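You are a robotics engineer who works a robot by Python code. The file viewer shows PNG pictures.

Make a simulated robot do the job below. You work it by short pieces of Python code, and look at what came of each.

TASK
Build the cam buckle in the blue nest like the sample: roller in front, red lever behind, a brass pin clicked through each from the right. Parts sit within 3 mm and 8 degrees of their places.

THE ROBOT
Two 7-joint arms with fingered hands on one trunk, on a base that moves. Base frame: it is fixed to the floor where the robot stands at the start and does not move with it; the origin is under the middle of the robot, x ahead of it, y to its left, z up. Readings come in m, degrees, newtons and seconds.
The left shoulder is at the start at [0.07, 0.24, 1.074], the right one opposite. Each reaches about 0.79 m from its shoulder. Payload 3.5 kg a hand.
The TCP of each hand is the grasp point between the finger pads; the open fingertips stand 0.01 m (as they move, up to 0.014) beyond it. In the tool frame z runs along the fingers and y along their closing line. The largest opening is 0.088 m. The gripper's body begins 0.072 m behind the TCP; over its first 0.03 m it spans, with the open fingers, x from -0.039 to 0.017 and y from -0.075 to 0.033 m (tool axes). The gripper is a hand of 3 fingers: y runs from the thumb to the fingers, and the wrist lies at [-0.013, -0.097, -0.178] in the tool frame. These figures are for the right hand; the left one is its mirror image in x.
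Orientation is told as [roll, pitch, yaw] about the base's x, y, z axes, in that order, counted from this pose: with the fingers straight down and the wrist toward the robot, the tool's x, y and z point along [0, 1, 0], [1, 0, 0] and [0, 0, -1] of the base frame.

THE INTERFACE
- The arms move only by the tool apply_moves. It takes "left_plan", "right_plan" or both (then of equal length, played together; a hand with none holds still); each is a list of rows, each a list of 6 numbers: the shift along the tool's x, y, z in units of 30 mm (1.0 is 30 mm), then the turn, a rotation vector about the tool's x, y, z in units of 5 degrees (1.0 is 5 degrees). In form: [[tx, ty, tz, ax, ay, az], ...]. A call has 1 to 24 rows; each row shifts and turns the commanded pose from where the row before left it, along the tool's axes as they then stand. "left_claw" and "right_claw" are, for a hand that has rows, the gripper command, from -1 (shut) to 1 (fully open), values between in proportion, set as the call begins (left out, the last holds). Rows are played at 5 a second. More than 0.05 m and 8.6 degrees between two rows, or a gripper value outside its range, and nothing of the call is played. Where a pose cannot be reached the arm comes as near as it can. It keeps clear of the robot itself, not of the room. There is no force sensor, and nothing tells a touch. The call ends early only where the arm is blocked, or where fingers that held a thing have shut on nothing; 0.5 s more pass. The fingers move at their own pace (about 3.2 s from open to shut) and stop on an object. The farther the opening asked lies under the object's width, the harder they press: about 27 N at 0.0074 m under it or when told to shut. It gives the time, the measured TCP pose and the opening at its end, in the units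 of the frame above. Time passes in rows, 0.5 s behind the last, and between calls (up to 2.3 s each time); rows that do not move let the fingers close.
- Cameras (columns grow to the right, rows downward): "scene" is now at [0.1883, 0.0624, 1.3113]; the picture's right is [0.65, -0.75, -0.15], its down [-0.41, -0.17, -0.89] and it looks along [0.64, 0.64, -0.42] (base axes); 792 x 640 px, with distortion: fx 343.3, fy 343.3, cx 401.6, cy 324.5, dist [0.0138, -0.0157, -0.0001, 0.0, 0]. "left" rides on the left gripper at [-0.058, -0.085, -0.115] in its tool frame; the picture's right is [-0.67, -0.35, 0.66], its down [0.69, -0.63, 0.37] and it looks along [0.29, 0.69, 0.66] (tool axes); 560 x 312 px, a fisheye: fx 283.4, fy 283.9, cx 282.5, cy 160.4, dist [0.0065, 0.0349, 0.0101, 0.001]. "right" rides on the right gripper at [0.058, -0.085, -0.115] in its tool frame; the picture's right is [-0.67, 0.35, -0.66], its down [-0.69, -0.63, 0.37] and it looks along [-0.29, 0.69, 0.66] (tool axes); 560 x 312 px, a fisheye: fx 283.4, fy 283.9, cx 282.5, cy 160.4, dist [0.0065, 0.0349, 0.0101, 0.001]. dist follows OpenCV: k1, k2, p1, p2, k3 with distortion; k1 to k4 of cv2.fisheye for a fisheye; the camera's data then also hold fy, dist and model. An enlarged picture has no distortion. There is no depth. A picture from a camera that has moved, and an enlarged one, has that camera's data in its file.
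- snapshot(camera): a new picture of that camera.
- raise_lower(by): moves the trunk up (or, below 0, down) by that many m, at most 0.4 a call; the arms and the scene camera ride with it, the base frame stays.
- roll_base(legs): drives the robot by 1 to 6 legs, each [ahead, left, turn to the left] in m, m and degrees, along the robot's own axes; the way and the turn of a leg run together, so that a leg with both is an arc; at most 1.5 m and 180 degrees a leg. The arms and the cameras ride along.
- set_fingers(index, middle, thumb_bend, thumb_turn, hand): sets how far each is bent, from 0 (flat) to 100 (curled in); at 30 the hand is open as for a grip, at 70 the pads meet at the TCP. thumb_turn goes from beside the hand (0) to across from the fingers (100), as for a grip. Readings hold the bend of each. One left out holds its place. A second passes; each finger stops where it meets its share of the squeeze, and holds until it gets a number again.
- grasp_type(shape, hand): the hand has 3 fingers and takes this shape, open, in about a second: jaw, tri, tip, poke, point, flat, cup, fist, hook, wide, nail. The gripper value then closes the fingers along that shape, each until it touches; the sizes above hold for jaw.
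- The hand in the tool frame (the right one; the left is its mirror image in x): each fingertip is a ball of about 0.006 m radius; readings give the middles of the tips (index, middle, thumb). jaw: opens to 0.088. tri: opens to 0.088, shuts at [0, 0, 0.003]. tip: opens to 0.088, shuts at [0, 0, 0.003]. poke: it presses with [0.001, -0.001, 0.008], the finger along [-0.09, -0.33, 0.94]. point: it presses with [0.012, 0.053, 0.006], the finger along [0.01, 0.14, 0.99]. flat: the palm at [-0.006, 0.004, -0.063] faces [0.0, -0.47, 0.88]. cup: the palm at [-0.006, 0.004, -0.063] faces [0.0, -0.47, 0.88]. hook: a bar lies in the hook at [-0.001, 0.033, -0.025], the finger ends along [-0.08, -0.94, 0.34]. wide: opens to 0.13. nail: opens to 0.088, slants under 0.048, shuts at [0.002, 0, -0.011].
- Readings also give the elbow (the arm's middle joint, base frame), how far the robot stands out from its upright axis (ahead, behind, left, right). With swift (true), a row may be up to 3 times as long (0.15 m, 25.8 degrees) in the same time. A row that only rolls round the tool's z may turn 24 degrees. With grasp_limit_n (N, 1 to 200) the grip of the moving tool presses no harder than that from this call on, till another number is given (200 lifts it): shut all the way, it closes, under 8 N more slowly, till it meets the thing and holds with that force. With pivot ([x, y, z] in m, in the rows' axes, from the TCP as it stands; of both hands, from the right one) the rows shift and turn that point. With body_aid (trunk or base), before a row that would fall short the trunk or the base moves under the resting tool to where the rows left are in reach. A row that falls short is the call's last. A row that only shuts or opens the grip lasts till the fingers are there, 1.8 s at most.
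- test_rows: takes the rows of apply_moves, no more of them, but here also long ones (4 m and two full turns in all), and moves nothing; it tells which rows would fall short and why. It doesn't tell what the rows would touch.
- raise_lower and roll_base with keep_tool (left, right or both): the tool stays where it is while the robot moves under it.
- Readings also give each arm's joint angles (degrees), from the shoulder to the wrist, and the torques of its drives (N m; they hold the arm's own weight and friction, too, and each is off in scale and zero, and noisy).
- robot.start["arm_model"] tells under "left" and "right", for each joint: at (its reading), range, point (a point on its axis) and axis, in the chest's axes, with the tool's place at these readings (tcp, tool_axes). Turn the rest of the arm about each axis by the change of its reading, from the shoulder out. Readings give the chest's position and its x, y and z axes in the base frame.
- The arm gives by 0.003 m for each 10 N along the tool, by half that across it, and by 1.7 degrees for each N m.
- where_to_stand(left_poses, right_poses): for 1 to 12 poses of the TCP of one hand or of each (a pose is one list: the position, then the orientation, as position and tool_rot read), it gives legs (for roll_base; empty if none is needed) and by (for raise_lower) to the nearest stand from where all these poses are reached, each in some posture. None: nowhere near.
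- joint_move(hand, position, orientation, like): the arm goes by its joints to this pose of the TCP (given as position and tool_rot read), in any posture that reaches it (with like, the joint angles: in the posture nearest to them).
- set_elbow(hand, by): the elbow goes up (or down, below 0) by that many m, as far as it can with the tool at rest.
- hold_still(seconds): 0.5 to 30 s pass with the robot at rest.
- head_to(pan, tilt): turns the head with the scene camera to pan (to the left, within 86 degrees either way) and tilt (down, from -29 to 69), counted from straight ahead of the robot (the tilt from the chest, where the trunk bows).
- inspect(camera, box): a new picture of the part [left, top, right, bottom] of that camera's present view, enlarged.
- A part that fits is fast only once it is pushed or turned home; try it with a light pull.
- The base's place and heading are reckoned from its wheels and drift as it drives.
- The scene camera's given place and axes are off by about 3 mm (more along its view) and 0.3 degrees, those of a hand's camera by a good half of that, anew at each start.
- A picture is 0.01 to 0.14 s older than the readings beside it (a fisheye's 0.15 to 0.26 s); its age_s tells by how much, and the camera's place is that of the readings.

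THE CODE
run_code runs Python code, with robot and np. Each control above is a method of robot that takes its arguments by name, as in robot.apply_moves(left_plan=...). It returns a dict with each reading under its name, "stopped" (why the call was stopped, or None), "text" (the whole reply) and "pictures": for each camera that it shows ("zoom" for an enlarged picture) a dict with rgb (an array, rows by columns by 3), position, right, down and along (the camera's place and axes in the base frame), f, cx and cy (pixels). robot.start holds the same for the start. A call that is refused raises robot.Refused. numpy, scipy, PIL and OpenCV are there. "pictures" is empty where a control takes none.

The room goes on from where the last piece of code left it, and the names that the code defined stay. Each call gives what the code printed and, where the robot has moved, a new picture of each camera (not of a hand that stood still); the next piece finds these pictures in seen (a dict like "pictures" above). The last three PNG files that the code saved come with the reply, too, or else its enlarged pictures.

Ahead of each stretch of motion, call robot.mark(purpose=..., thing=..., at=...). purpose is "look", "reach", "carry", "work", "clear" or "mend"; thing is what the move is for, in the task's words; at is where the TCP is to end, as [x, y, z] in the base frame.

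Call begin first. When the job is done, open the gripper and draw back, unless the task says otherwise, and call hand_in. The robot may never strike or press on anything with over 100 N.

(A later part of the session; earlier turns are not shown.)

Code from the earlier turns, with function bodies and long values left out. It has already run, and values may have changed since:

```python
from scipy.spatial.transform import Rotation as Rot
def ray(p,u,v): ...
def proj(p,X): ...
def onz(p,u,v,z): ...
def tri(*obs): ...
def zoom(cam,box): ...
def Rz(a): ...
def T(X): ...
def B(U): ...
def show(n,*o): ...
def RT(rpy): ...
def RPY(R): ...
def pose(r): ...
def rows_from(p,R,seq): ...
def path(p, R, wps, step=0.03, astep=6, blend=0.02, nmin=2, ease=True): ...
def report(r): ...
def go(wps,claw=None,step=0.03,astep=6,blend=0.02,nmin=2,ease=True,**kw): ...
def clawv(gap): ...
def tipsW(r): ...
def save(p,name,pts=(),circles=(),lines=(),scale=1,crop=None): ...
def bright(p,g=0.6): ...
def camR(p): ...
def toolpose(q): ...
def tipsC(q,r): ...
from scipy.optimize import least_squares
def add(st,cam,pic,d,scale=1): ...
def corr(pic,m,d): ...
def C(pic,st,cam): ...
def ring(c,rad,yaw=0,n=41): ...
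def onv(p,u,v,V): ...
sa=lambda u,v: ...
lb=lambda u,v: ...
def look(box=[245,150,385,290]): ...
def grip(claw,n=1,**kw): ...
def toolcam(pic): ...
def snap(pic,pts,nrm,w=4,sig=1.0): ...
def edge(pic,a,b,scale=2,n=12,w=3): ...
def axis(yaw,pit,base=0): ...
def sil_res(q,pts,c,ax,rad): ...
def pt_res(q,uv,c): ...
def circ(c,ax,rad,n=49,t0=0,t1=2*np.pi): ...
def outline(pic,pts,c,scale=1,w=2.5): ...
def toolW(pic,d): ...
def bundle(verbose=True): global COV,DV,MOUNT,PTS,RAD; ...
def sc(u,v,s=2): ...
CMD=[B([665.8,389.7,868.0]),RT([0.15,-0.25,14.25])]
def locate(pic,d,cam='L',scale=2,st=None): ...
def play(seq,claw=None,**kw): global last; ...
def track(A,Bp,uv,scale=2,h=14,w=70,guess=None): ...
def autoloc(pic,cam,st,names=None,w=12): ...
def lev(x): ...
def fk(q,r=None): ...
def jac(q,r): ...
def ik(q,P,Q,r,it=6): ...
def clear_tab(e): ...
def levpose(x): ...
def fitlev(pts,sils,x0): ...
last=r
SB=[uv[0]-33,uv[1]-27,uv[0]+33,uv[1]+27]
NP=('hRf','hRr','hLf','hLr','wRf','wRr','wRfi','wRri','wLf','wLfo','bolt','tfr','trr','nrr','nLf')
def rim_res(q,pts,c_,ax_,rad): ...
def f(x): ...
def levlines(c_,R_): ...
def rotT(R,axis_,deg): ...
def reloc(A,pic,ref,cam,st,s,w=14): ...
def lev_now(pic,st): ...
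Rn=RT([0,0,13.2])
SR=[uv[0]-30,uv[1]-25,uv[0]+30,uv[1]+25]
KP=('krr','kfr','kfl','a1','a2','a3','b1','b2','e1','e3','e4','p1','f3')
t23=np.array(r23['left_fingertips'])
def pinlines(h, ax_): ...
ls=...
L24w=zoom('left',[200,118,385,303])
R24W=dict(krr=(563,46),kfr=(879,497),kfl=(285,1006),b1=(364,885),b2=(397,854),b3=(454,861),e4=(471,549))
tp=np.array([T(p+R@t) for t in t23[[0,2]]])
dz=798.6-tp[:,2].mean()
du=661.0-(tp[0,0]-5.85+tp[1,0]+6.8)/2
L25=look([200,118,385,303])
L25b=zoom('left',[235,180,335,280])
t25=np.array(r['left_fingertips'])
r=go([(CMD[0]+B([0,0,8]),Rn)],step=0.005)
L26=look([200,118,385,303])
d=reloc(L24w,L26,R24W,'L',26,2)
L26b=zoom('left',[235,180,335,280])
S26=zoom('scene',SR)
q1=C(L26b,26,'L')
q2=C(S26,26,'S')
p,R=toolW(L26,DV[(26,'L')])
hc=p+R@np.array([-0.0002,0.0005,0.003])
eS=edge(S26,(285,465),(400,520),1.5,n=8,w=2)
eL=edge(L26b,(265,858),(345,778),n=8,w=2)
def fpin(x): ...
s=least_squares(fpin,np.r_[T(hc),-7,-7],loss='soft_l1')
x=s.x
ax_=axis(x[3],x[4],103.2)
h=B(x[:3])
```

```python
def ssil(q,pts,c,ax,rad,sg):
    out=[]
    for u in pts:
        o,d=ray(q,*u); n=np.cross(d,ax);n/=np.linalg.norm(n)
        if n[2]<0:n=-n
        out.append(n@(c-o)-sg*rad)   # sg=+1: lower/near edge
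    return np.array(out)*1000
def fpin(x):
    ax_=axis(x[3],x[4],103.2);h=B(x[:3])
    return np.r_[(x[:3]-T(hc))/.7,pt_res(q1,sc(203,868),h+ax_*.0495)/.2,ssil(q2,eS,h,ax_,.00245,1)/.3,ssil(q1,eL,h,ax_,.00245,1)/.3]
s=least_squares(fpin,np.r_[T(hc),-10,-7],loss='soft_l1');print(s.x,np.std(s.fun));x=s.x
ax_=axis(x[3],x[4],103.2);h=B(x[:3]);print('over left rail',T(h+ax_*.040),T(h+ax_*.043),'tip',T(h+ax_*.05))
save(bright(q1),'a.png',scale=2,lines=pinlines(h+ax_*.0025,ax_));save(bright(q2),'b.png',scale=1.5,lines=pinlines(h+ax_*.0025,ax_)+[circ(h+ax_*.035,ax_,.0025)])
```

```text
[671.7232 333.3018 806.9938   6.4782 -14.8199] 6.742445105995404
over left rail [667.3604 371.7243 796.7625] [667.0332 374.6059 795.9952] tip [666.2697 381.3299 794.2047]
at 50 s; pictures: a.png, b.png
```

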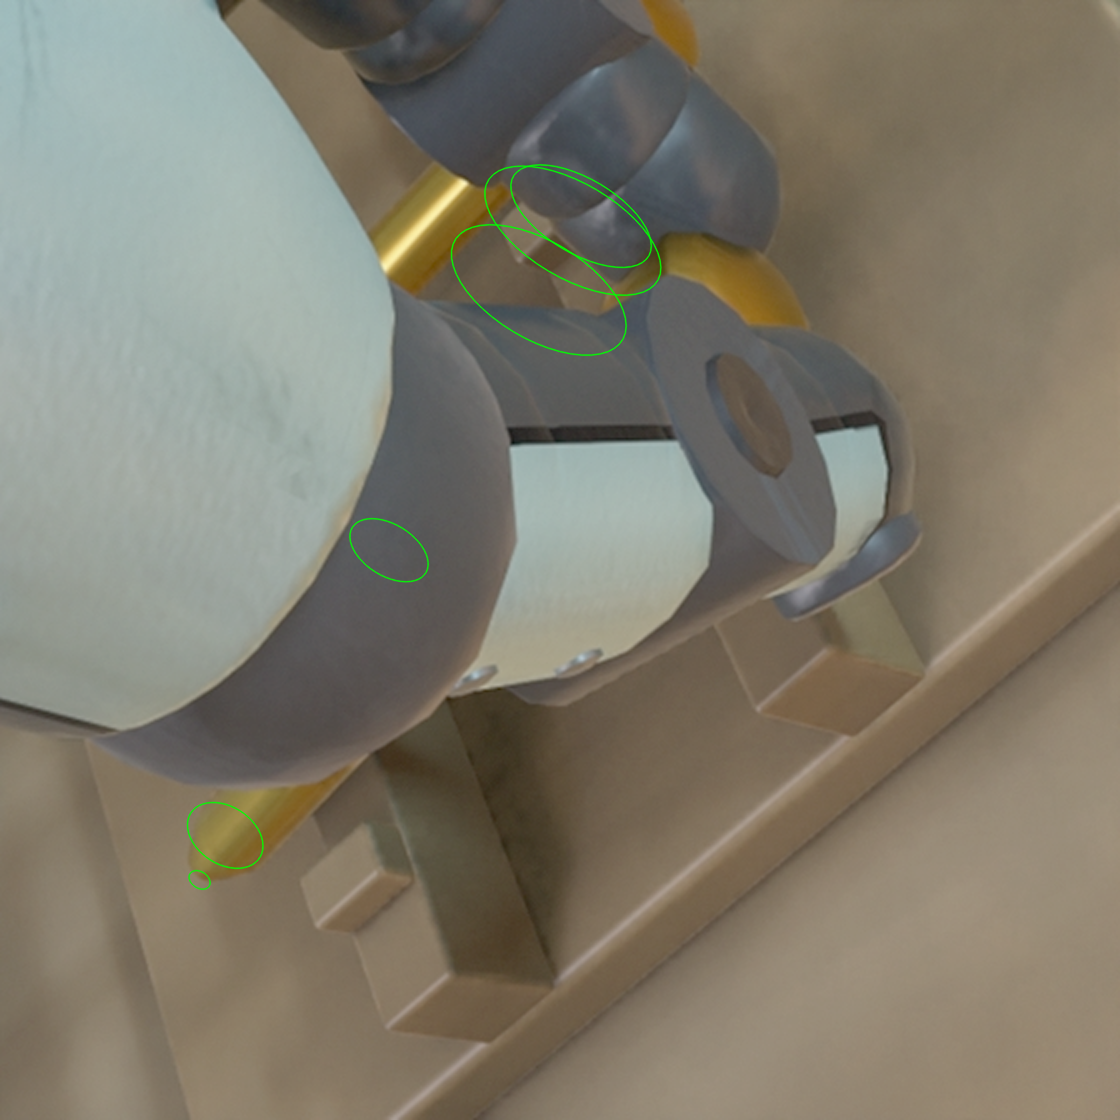

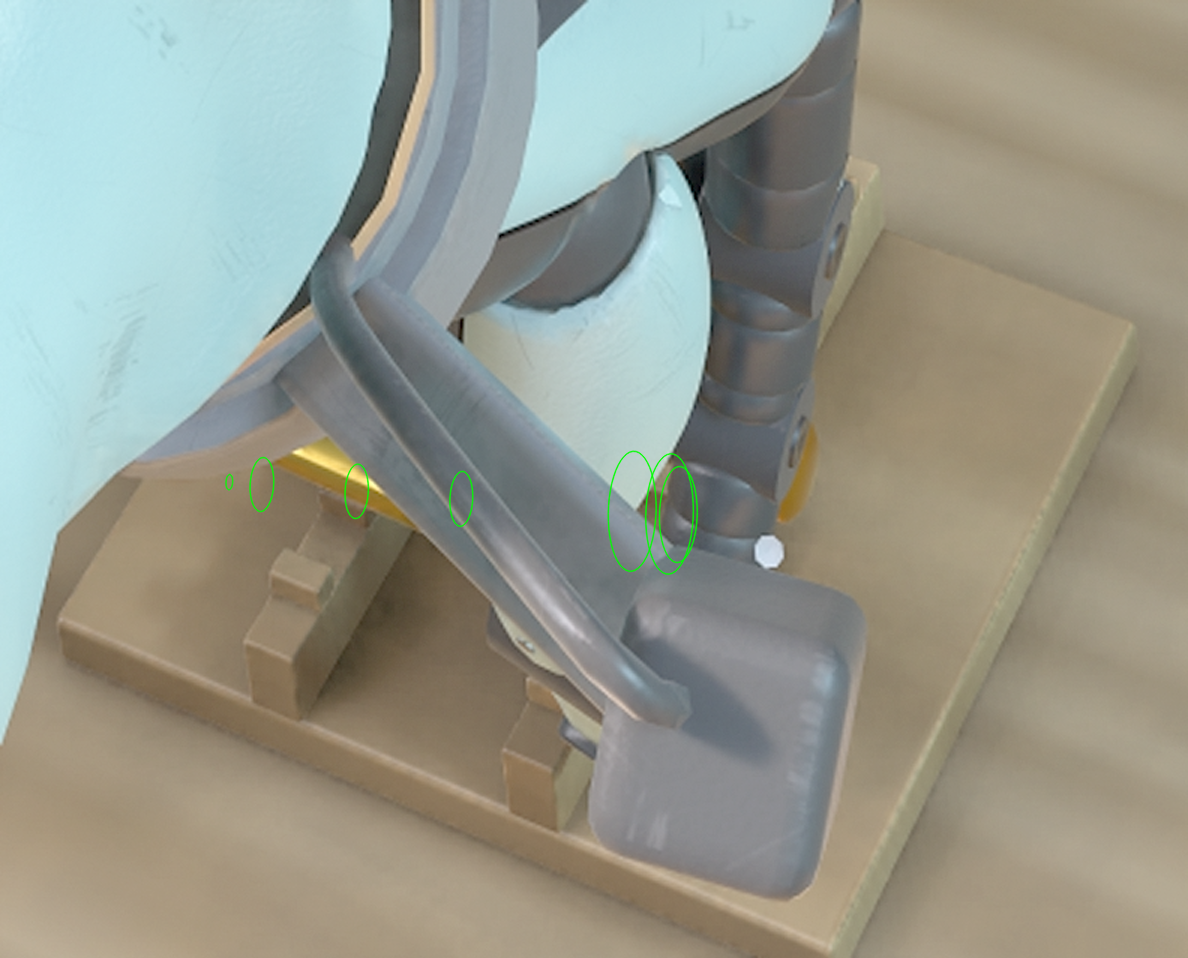

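```python
L26c=zoom('left',[235,180,335,280]);S26c=zoom('scene',SR)
print(L26b['age_s'],S26['age_s'],L26c['age_s'],S26c['age_s'],L26c['position']-L26b['position'])
save(bright(L26c),'a.png',scale=2);save(bright(S26c),'b.png',scale=1.5);save(bright(L26),'c.png',scale=2)
```

```text
0.182 0.133 0.182 0.133 [0. 0. 0.]
at 50 s; pictures: a.png, b.png, c.png
```

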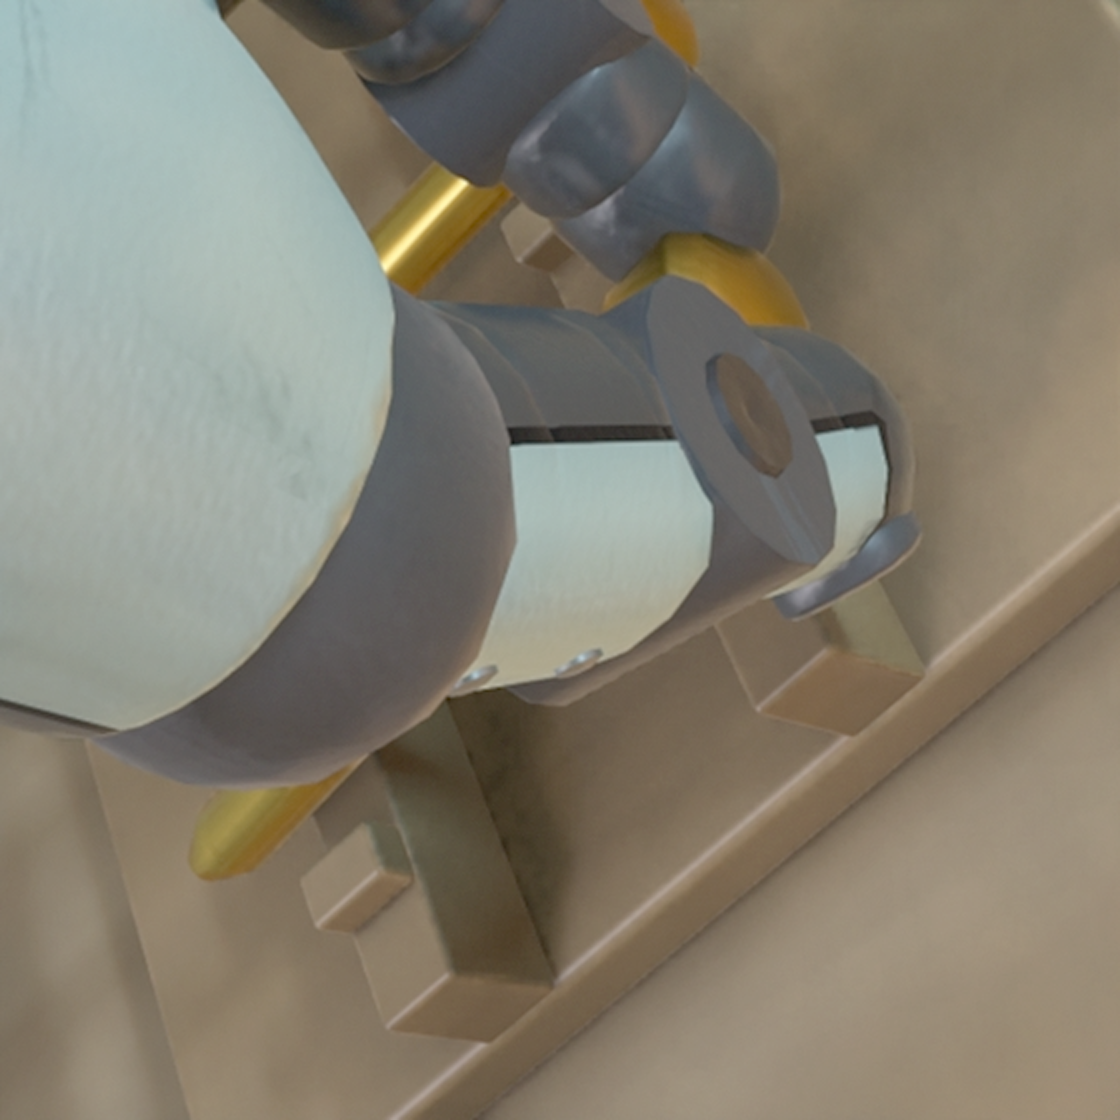

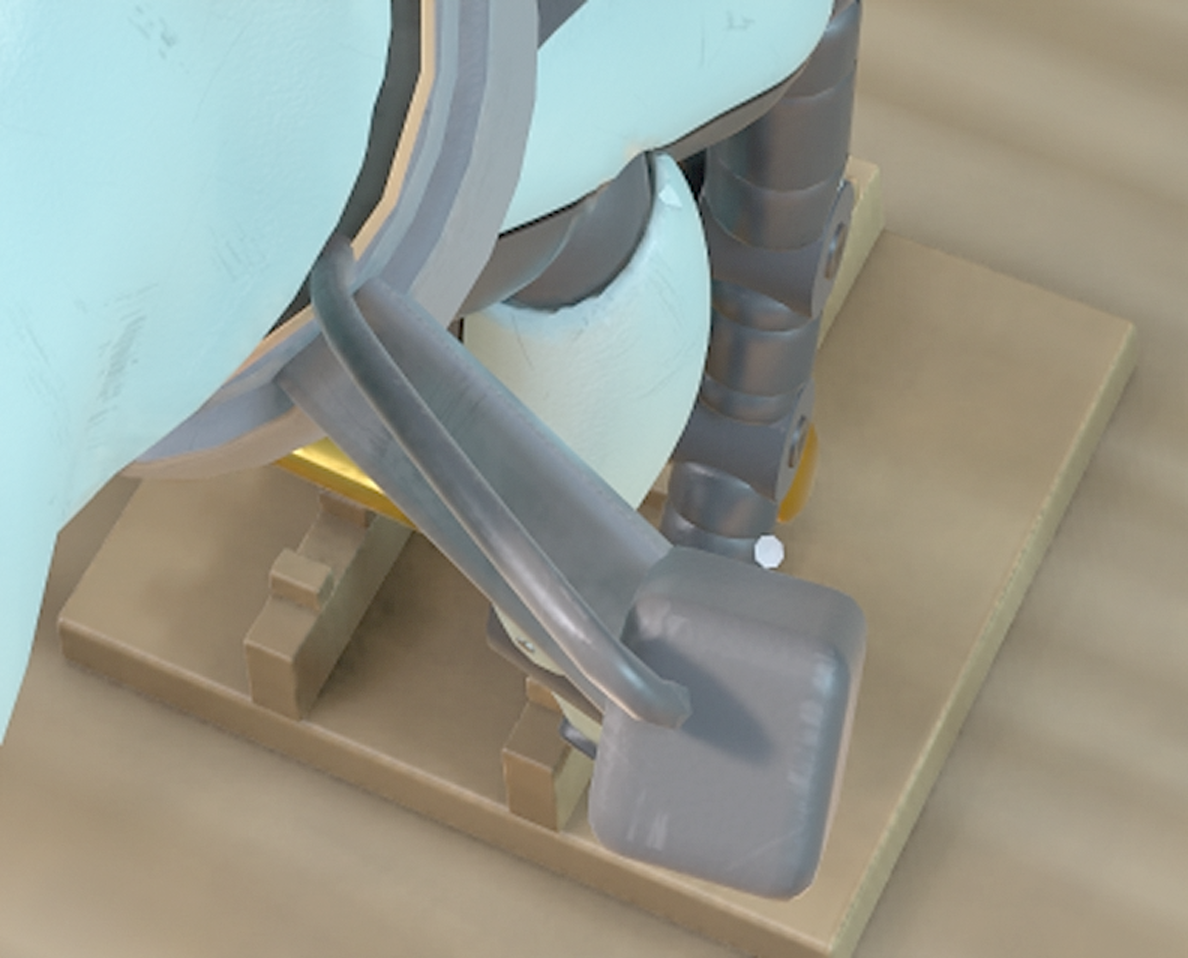

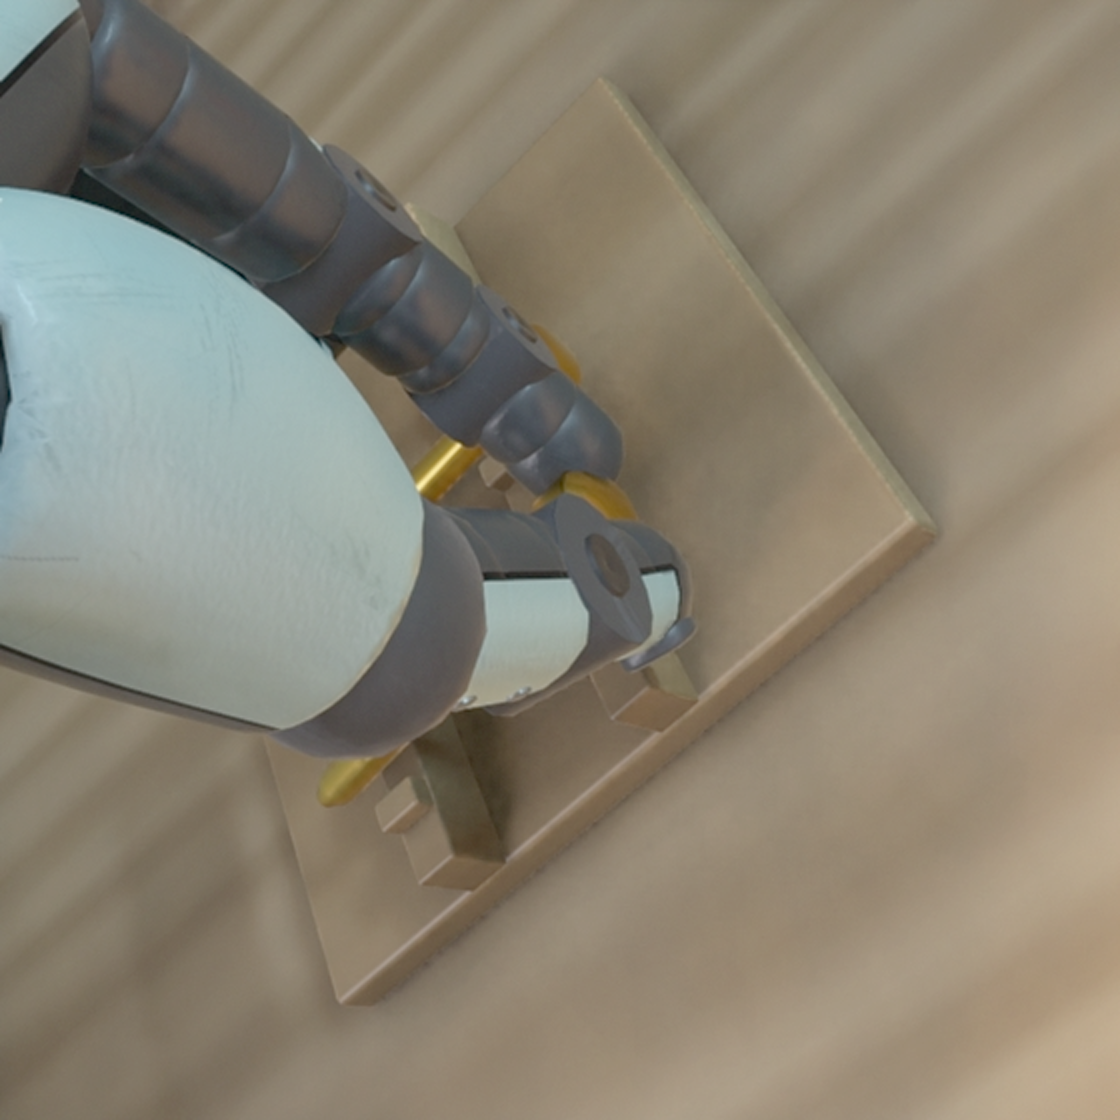

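```python
def rest(t=0.5):
    global last
    last=robot.hold_still(seconds=t); report(last); return last
r27=rest()
L27=look([200,118,385,303]); d=reloc(L24w,L27,R24W,'L',27,2)
L27b=zoom('left',[235,180,335,280]);S27=zoom('scene',SR)
save(bright(L27b),'a.png',scale=2);save(bright(S27),'b.png',scale=1.5)
```

```text
t 50.2 stopped None | meas [662.3 327.9 809.1] [0.3, 0.2, 13.0] | cmd [662.6 327.4 809.2] [ 0.   0.  13.2]
 gap 0.003 bend [66.0, 100.0, 70.0, 100.0] tips [[-0.0005, 0.0092, 0.0038], [0.0075, -0.0028, -0.0494], [-0.0002, -0.0084, 0.002]]
 q [17.7, 15.0, 22.9, 106.3, 43.1, -100.3, 29.8] tau [7.78, 4.65, 1.04, 4.88, 0.15, 0.36, -0.02] elbow [305. 329. 869.] chest [0.095, 0.0695, 1.1524]
cam-derived TCP [661.3 328.1 809.8] [ 0.22  0.1  12.99]
L ['krr', 'kfr', 'kfl', 'b1', 'b2', 'b3']
view corr [-0.1  -0.64  0.16 -0.01 -0.02  0.02] res [-0.9 -0.1  0.9  0.4  0.4  0.8 -0.8  0.   0.8 -0.7 -0.5 -0.5]
TCP [661.1 327.5 810. ] [ 0.21  0.08 13.  ]
at 50 s; pictures: scene, a.png, b.png
```

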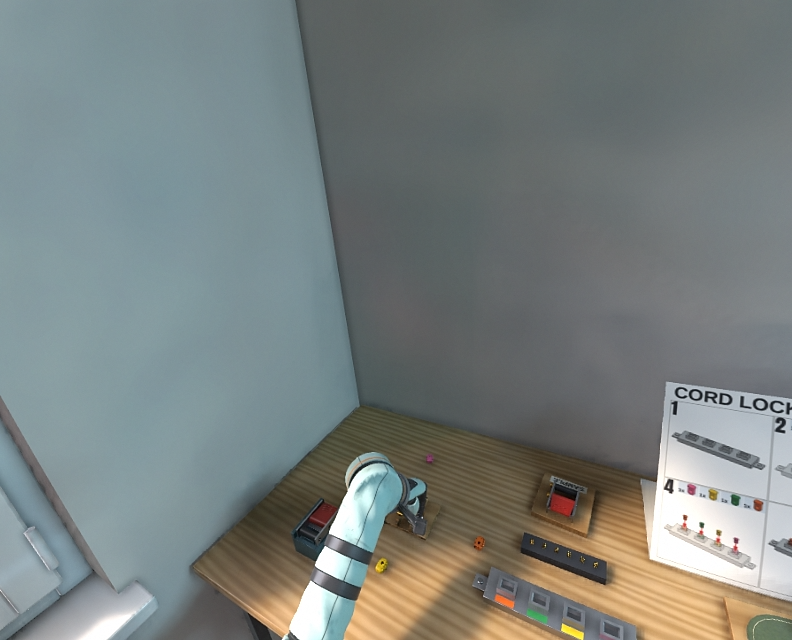

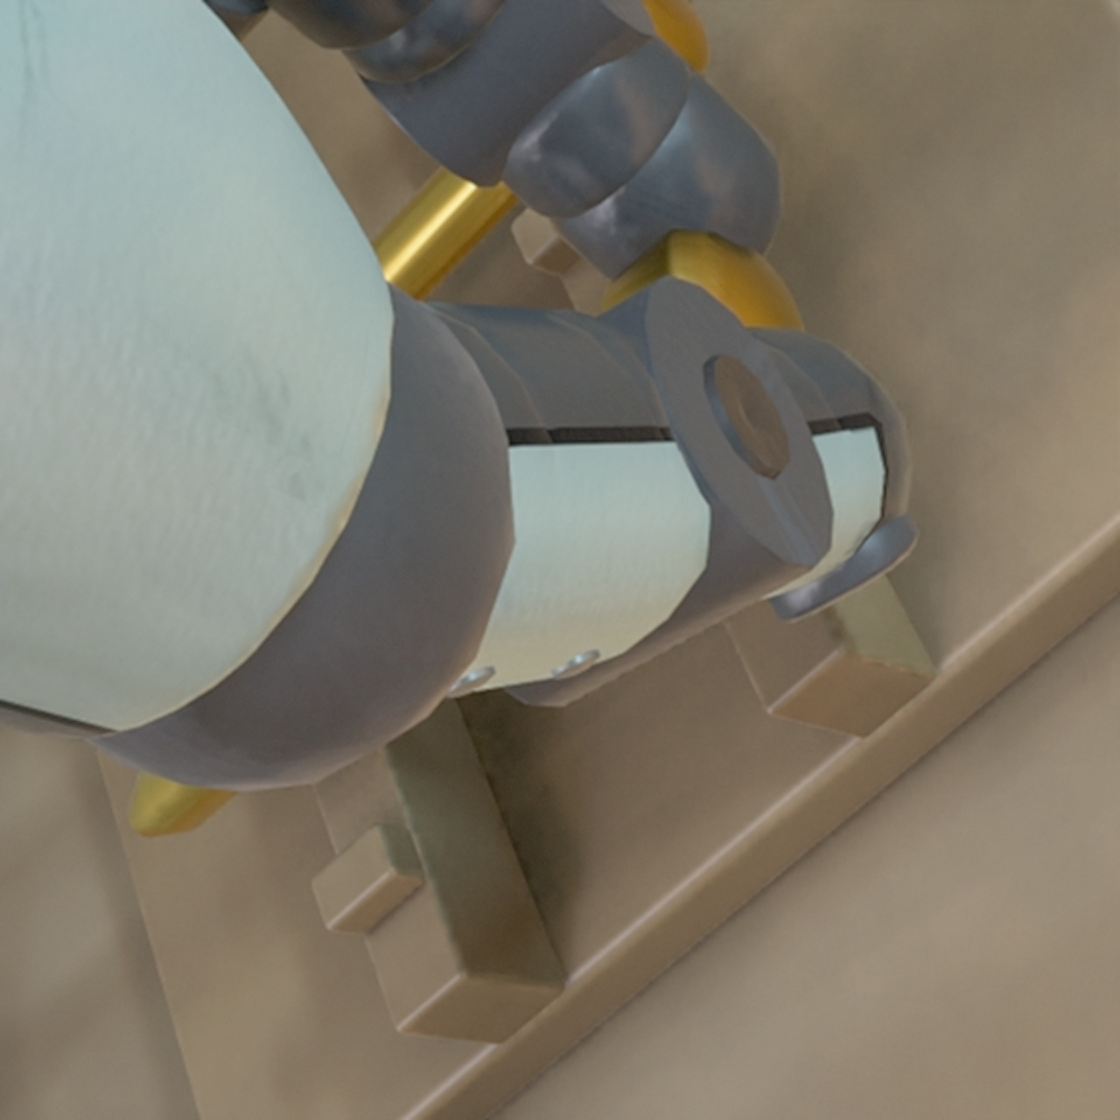

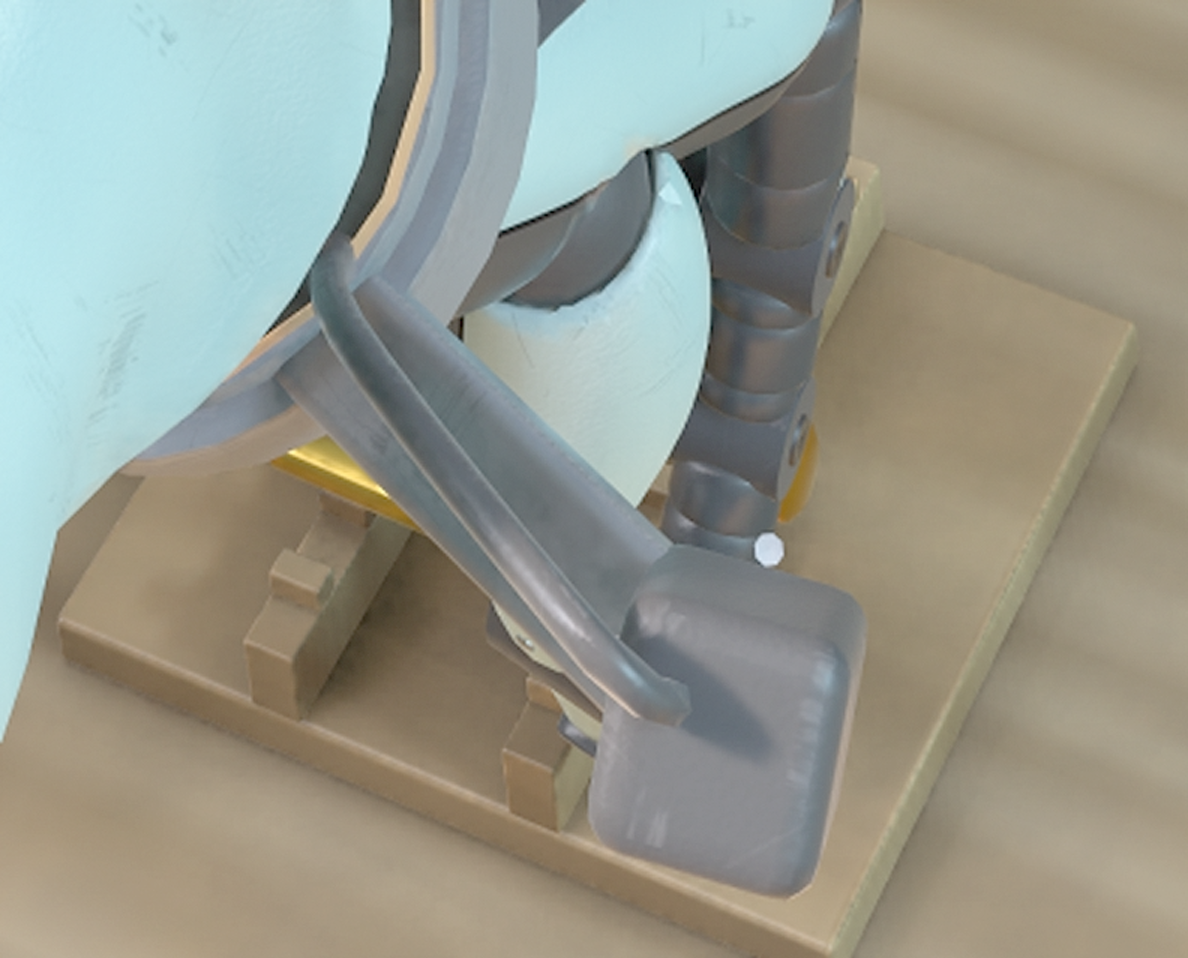

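```python
q1=C(L27b,27,'L');q2=C(S27,26,'S')
p,R=toolW(L27,DV[(27,'L')])
hc=p+R@np.array([0.0003,0.001,0.0028])
eS=edge(S27,(282,466),(400,521),1.5,n=8,w=2)
eL=edge(L27b,(200,822),(228,798),n=4,w=2)
def fpin(x):
    ax_=axis(x[3],x[4],103.2);h=B(x[:3])
    return np.r_[(x[:3]-T(hc))/.7,pt_res(q1,sc(140,824),h+ax_*.0495)/.2,ssil(q2,eS,h,ax_,.00245,1)/.3,ssil(q1,eL,h,ax_,.00245,1)/.3]
s=least_squares(fpin,np.r_[T(hc),-10,-7],loss='soft_l1');print(s.x,np.std(s.fun));x=s.x
ax_=axis(x[3],x[4],103.2);h=B(x[:3]);print('over left rail',T(h+ax_*.040),T(h+ax_*.043),'tip',T(h+ax_*.05))
save(bright(q1),'a.png',scale=2,lines=pinlines(h+ax_*.0025,ax_));save(bright(q2),'b.png',scale=1.5,lines=pinlines(h+ax_*.0025,ax_)+[circ(h+ax_*.035,ax_,.0025)])
```

```text
[662.2455 327.8004 807.2732  -4.0247  -3.7375] 0.2862666863376012
over left rail [665.047  367.6169 804.6658] [665.2571 370.6032 804.4702] tip [665.7474 377.571  804.0139]
at 50 s; pictures: a.png, b.png
```

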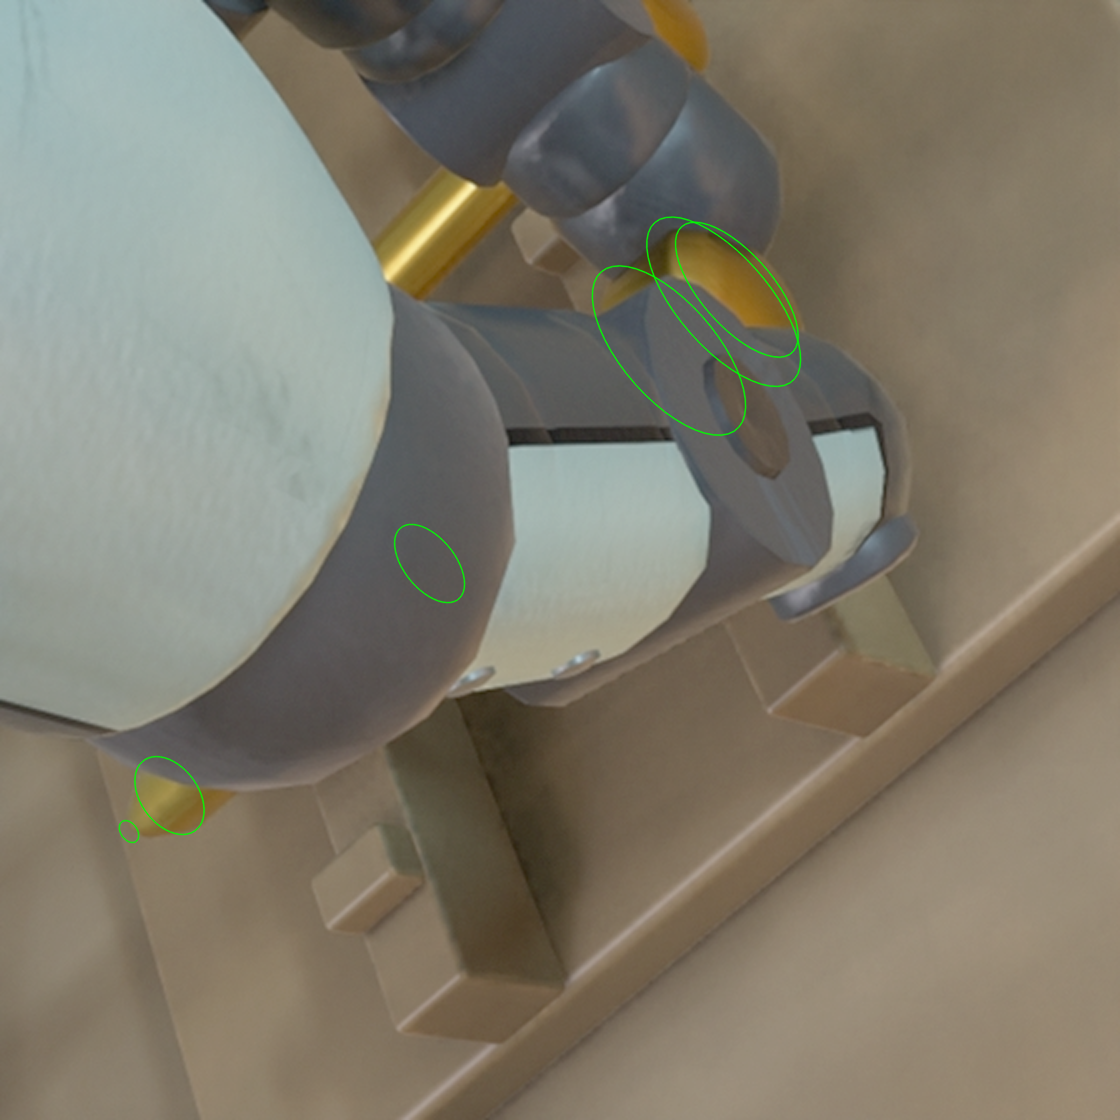

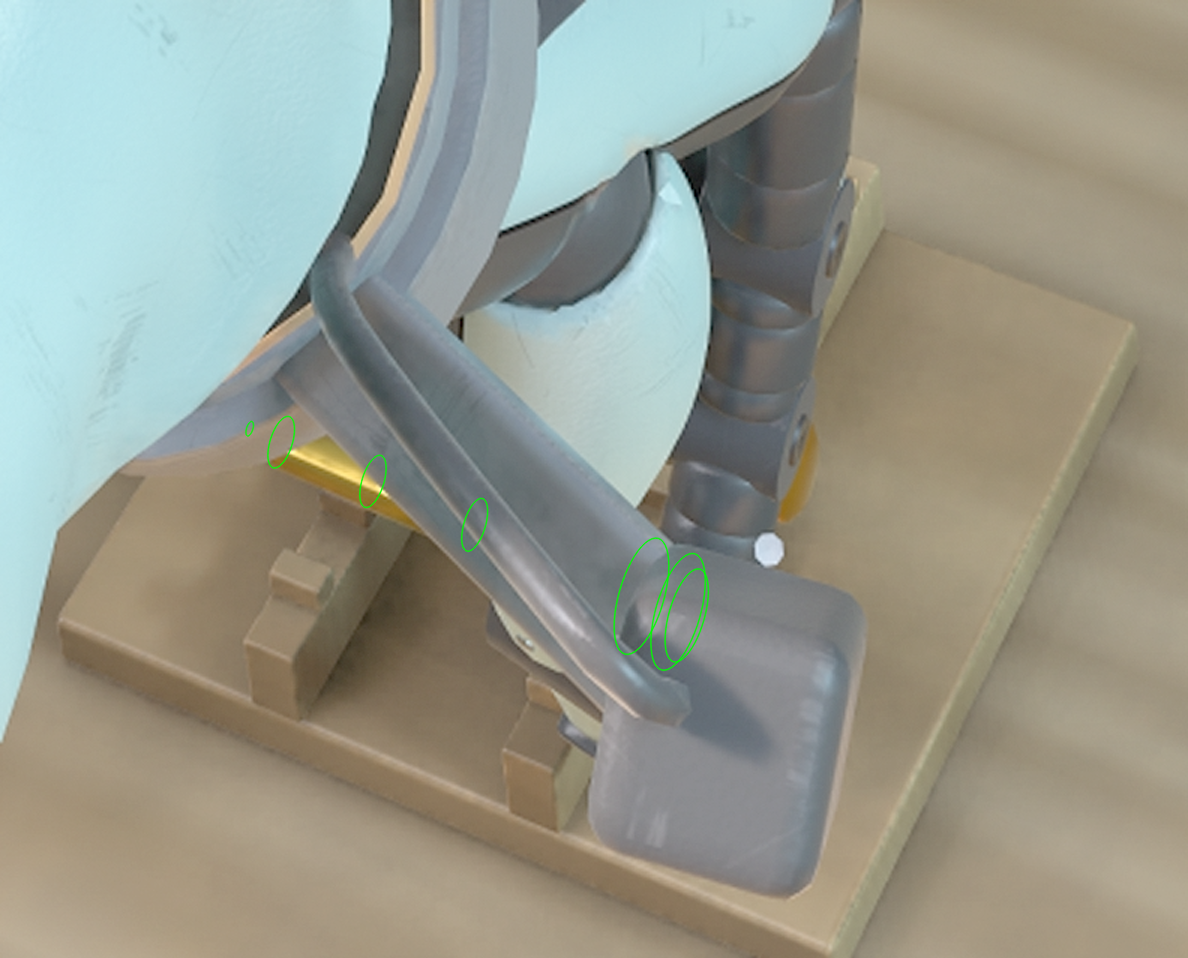

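```python
def align(ax_now,ax_goal):
    v=np.cross(ax_now,ax_goal);return Rot.from_rotvec(v/np.linalg.norm(v)*np.arcsin(np.linalg.norm(v))).as_matrix()
AY=axis(-0.2,0,103.2)
HF=PTS['hRf'].copy();HR=PTS['hRr'].copy()
def goal_for(p,h,ax_,tipgoal,axg=None,L=.050):
    D=align(ax_,AY if axg is None else axg); tip=h+ax_*L
    pn=tipgoal+D@(p-tip)
    return CMD[0]+(pn-p),D@CMD[1]
P1,Q1=goal_for(p,h,ax_,HF-AY*.008);print(T(P1),RPY(Q1))
r=go([(B([640,338,832]),Rn),(P1-AY*.018+[0,0,.003],Q1),(P1,Q1)],step=0.022,blend=0.02)
r28=rest()
L28=look([190,140,362,312]);S28=zoom('scene',[SB[0]+8,SB[1]+10,SB[2]+8,SB[3]+10])
NP=NP+('wLr','wLro','nLr','nbfr','nbfl','nbrr')
save(bright(C(L28,28,'L')),'a.png',scale=2,pts=[PTS[n] for n in NP]);save(bright(C(S28,28,'S')),'b.png',scale=1.5,pts=[PTS[n] for n in NP])
```

```text
[543.3655 407.6985 827.5799] [ 3.7371 -0.1376 17.0161]
t 52.7 stopped None | meas [542.6 407.2 827.8] [4.0, -0.1, 17.0] | cmd [543.4 407.7 827.6] [ 3.7 -0.1 17. ]
 gap 0.0044 bend [66.0, 100.0, 68.0, 100.0] tips [[-0.0005, 0.0092, 0.0038], [0.0074, -0.0016, -0.0492], [-0.0001, -0.0078, 0.0018]]
 q [-0.8, 13.9, 33.7, 127.5, 54.0, -108.1, 29.5] tau [4.08, 4.9, 1.48, 4.4, 0.13, 0.34, -0.03] elbow [201. 362. 862.] chest [0.0946, 0.0696, 1.1525]
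t 53.2 stopped None | meas [542.8 407.  827.8] [4.0, -0.1, 17.0] | cmd [543.4 407.7 827.6] [ 3.7 -0.1 17. ]
 gap 0.0044 bend [66.0, 100.0, 68.0, 100.0] tips [[-0.0005, 0.0092, 0.0038], [0.0074, -0.0016, -0.0492], [-0.0001, -0.0078, 0.0018]]
 q [-0.8, 13.9, 33.7, 127.5, 54.0, -108.1, 29.5] tau [3.47, 4.35, 1.58, 4.52, 0.14, 0.35, -0.05] elbow [201. 362. 862.] chest [0.0946, 0.0697, 1.1525]
cam-derived TCP [541.8 407.1 829.5] [ 3.81 -0.12 16.97]
at 53 s; pictures: scene, left, a.png, b.png
```

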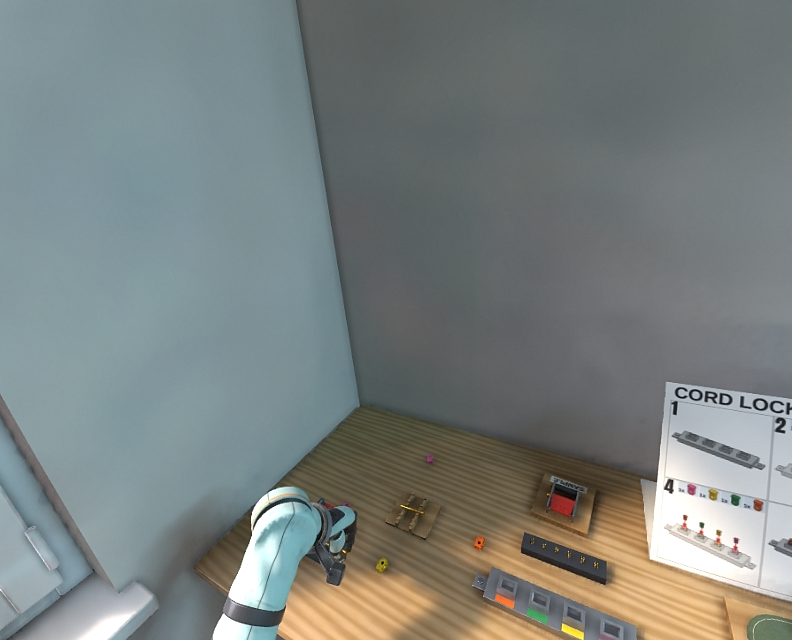

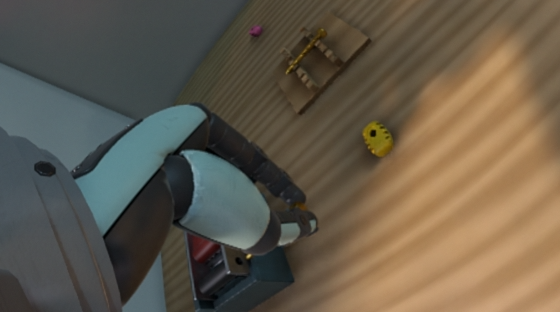

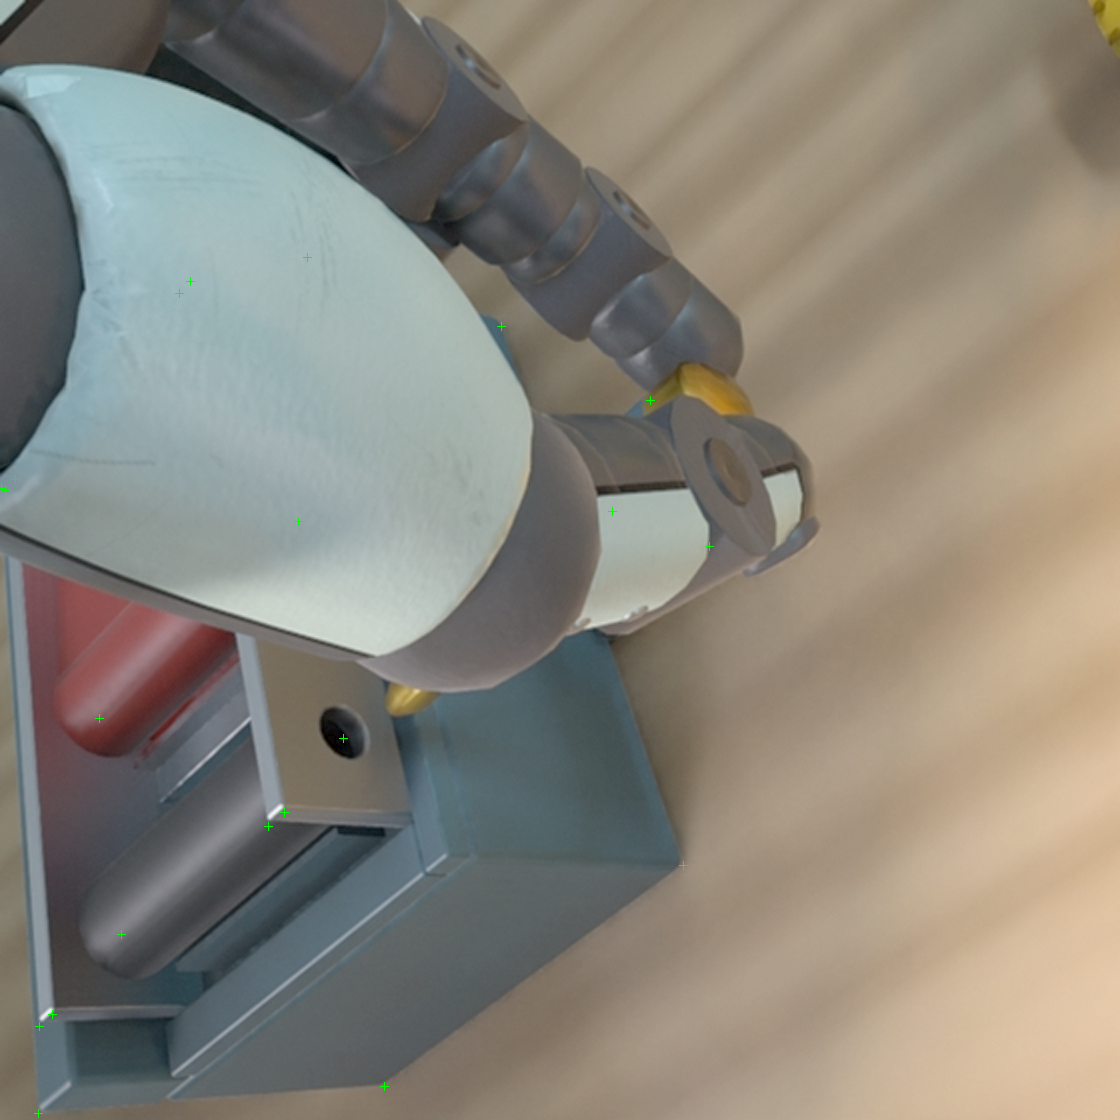

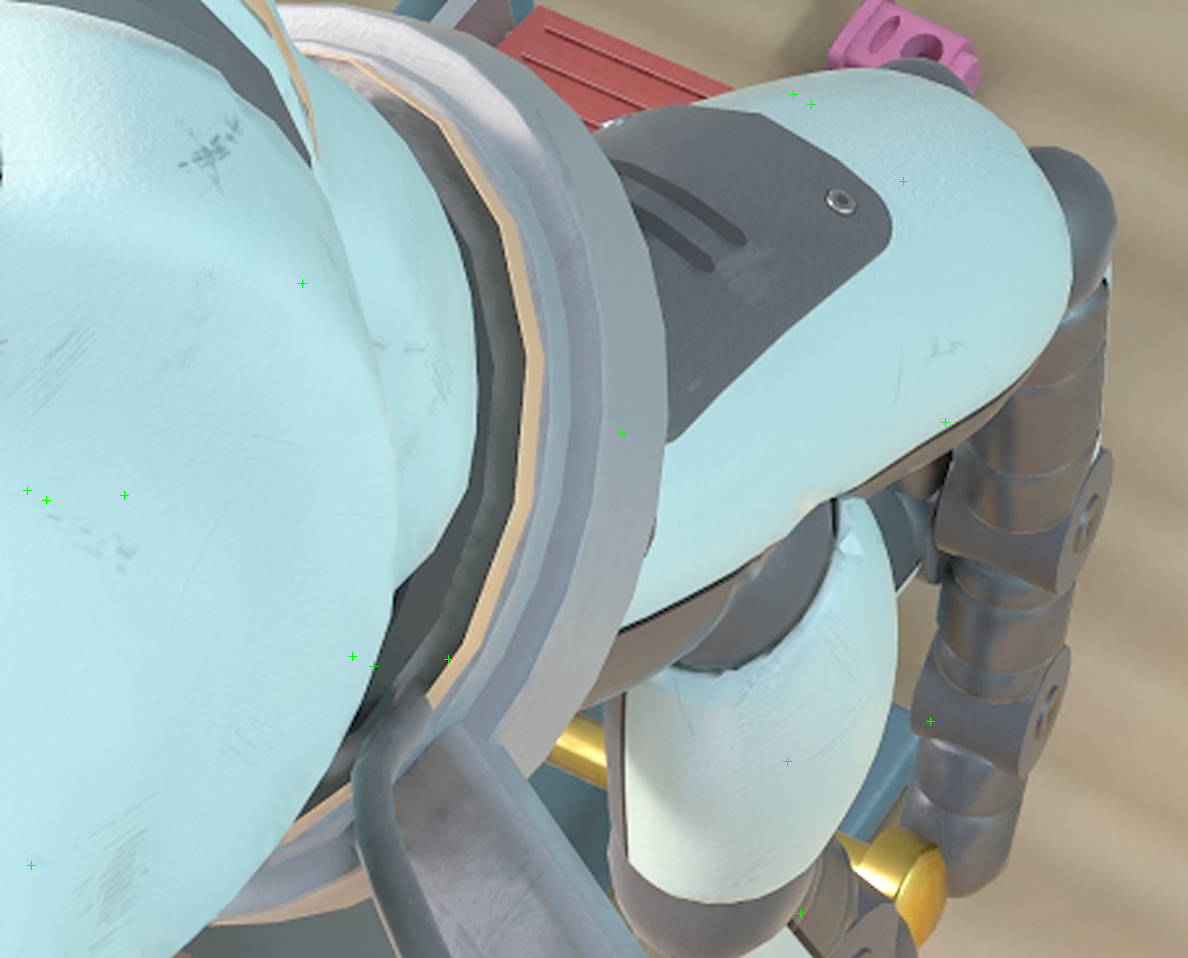

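```python
R28L=dict(hRf=(344,732),wRf=(284,810),wRfi=(268,822),wLf=(53,1012),wLfo=(40,1023),nLf=(39,1110),nbfl=(386,1084),nbfr=(681,863))
locate(L28,R28L,st=28)
L28b=zoom('left',[222,185,322,285]);L28t=zoom('left',[222,238,268,284])
S28w=zoom('scene',[315,485,445,590]);S28b=zoom('scene',[315,527,359,563])
save(bright(C(L28b,28,'L')),'a.png',scale=2,pts=[PTS[n] for n in ('hRf','wRf','wRfi','nbfr')]);save(bright(C(S28w,28,'S')),'b.png',scale=1.5,pts=[PTS[n] for n in KP+('pink',)]);save(bright(S28b),'c.png',scale=1.5)
```

```text
view corr [-0.31  0.04 -0.01  0.01  0.   -0.01] res [-0.4  1.6 -0.1 -0.6  0.2  0.4  0.  -0.4 -0.1 -0.1  0.  -0.  -0.9 -0.1  1.1 -0.4]
TCP [541.5 407.2 829.5] [ 3.82 -0.12 16.96]
at 53 s; pictures: a.png, b.png, c.png
```

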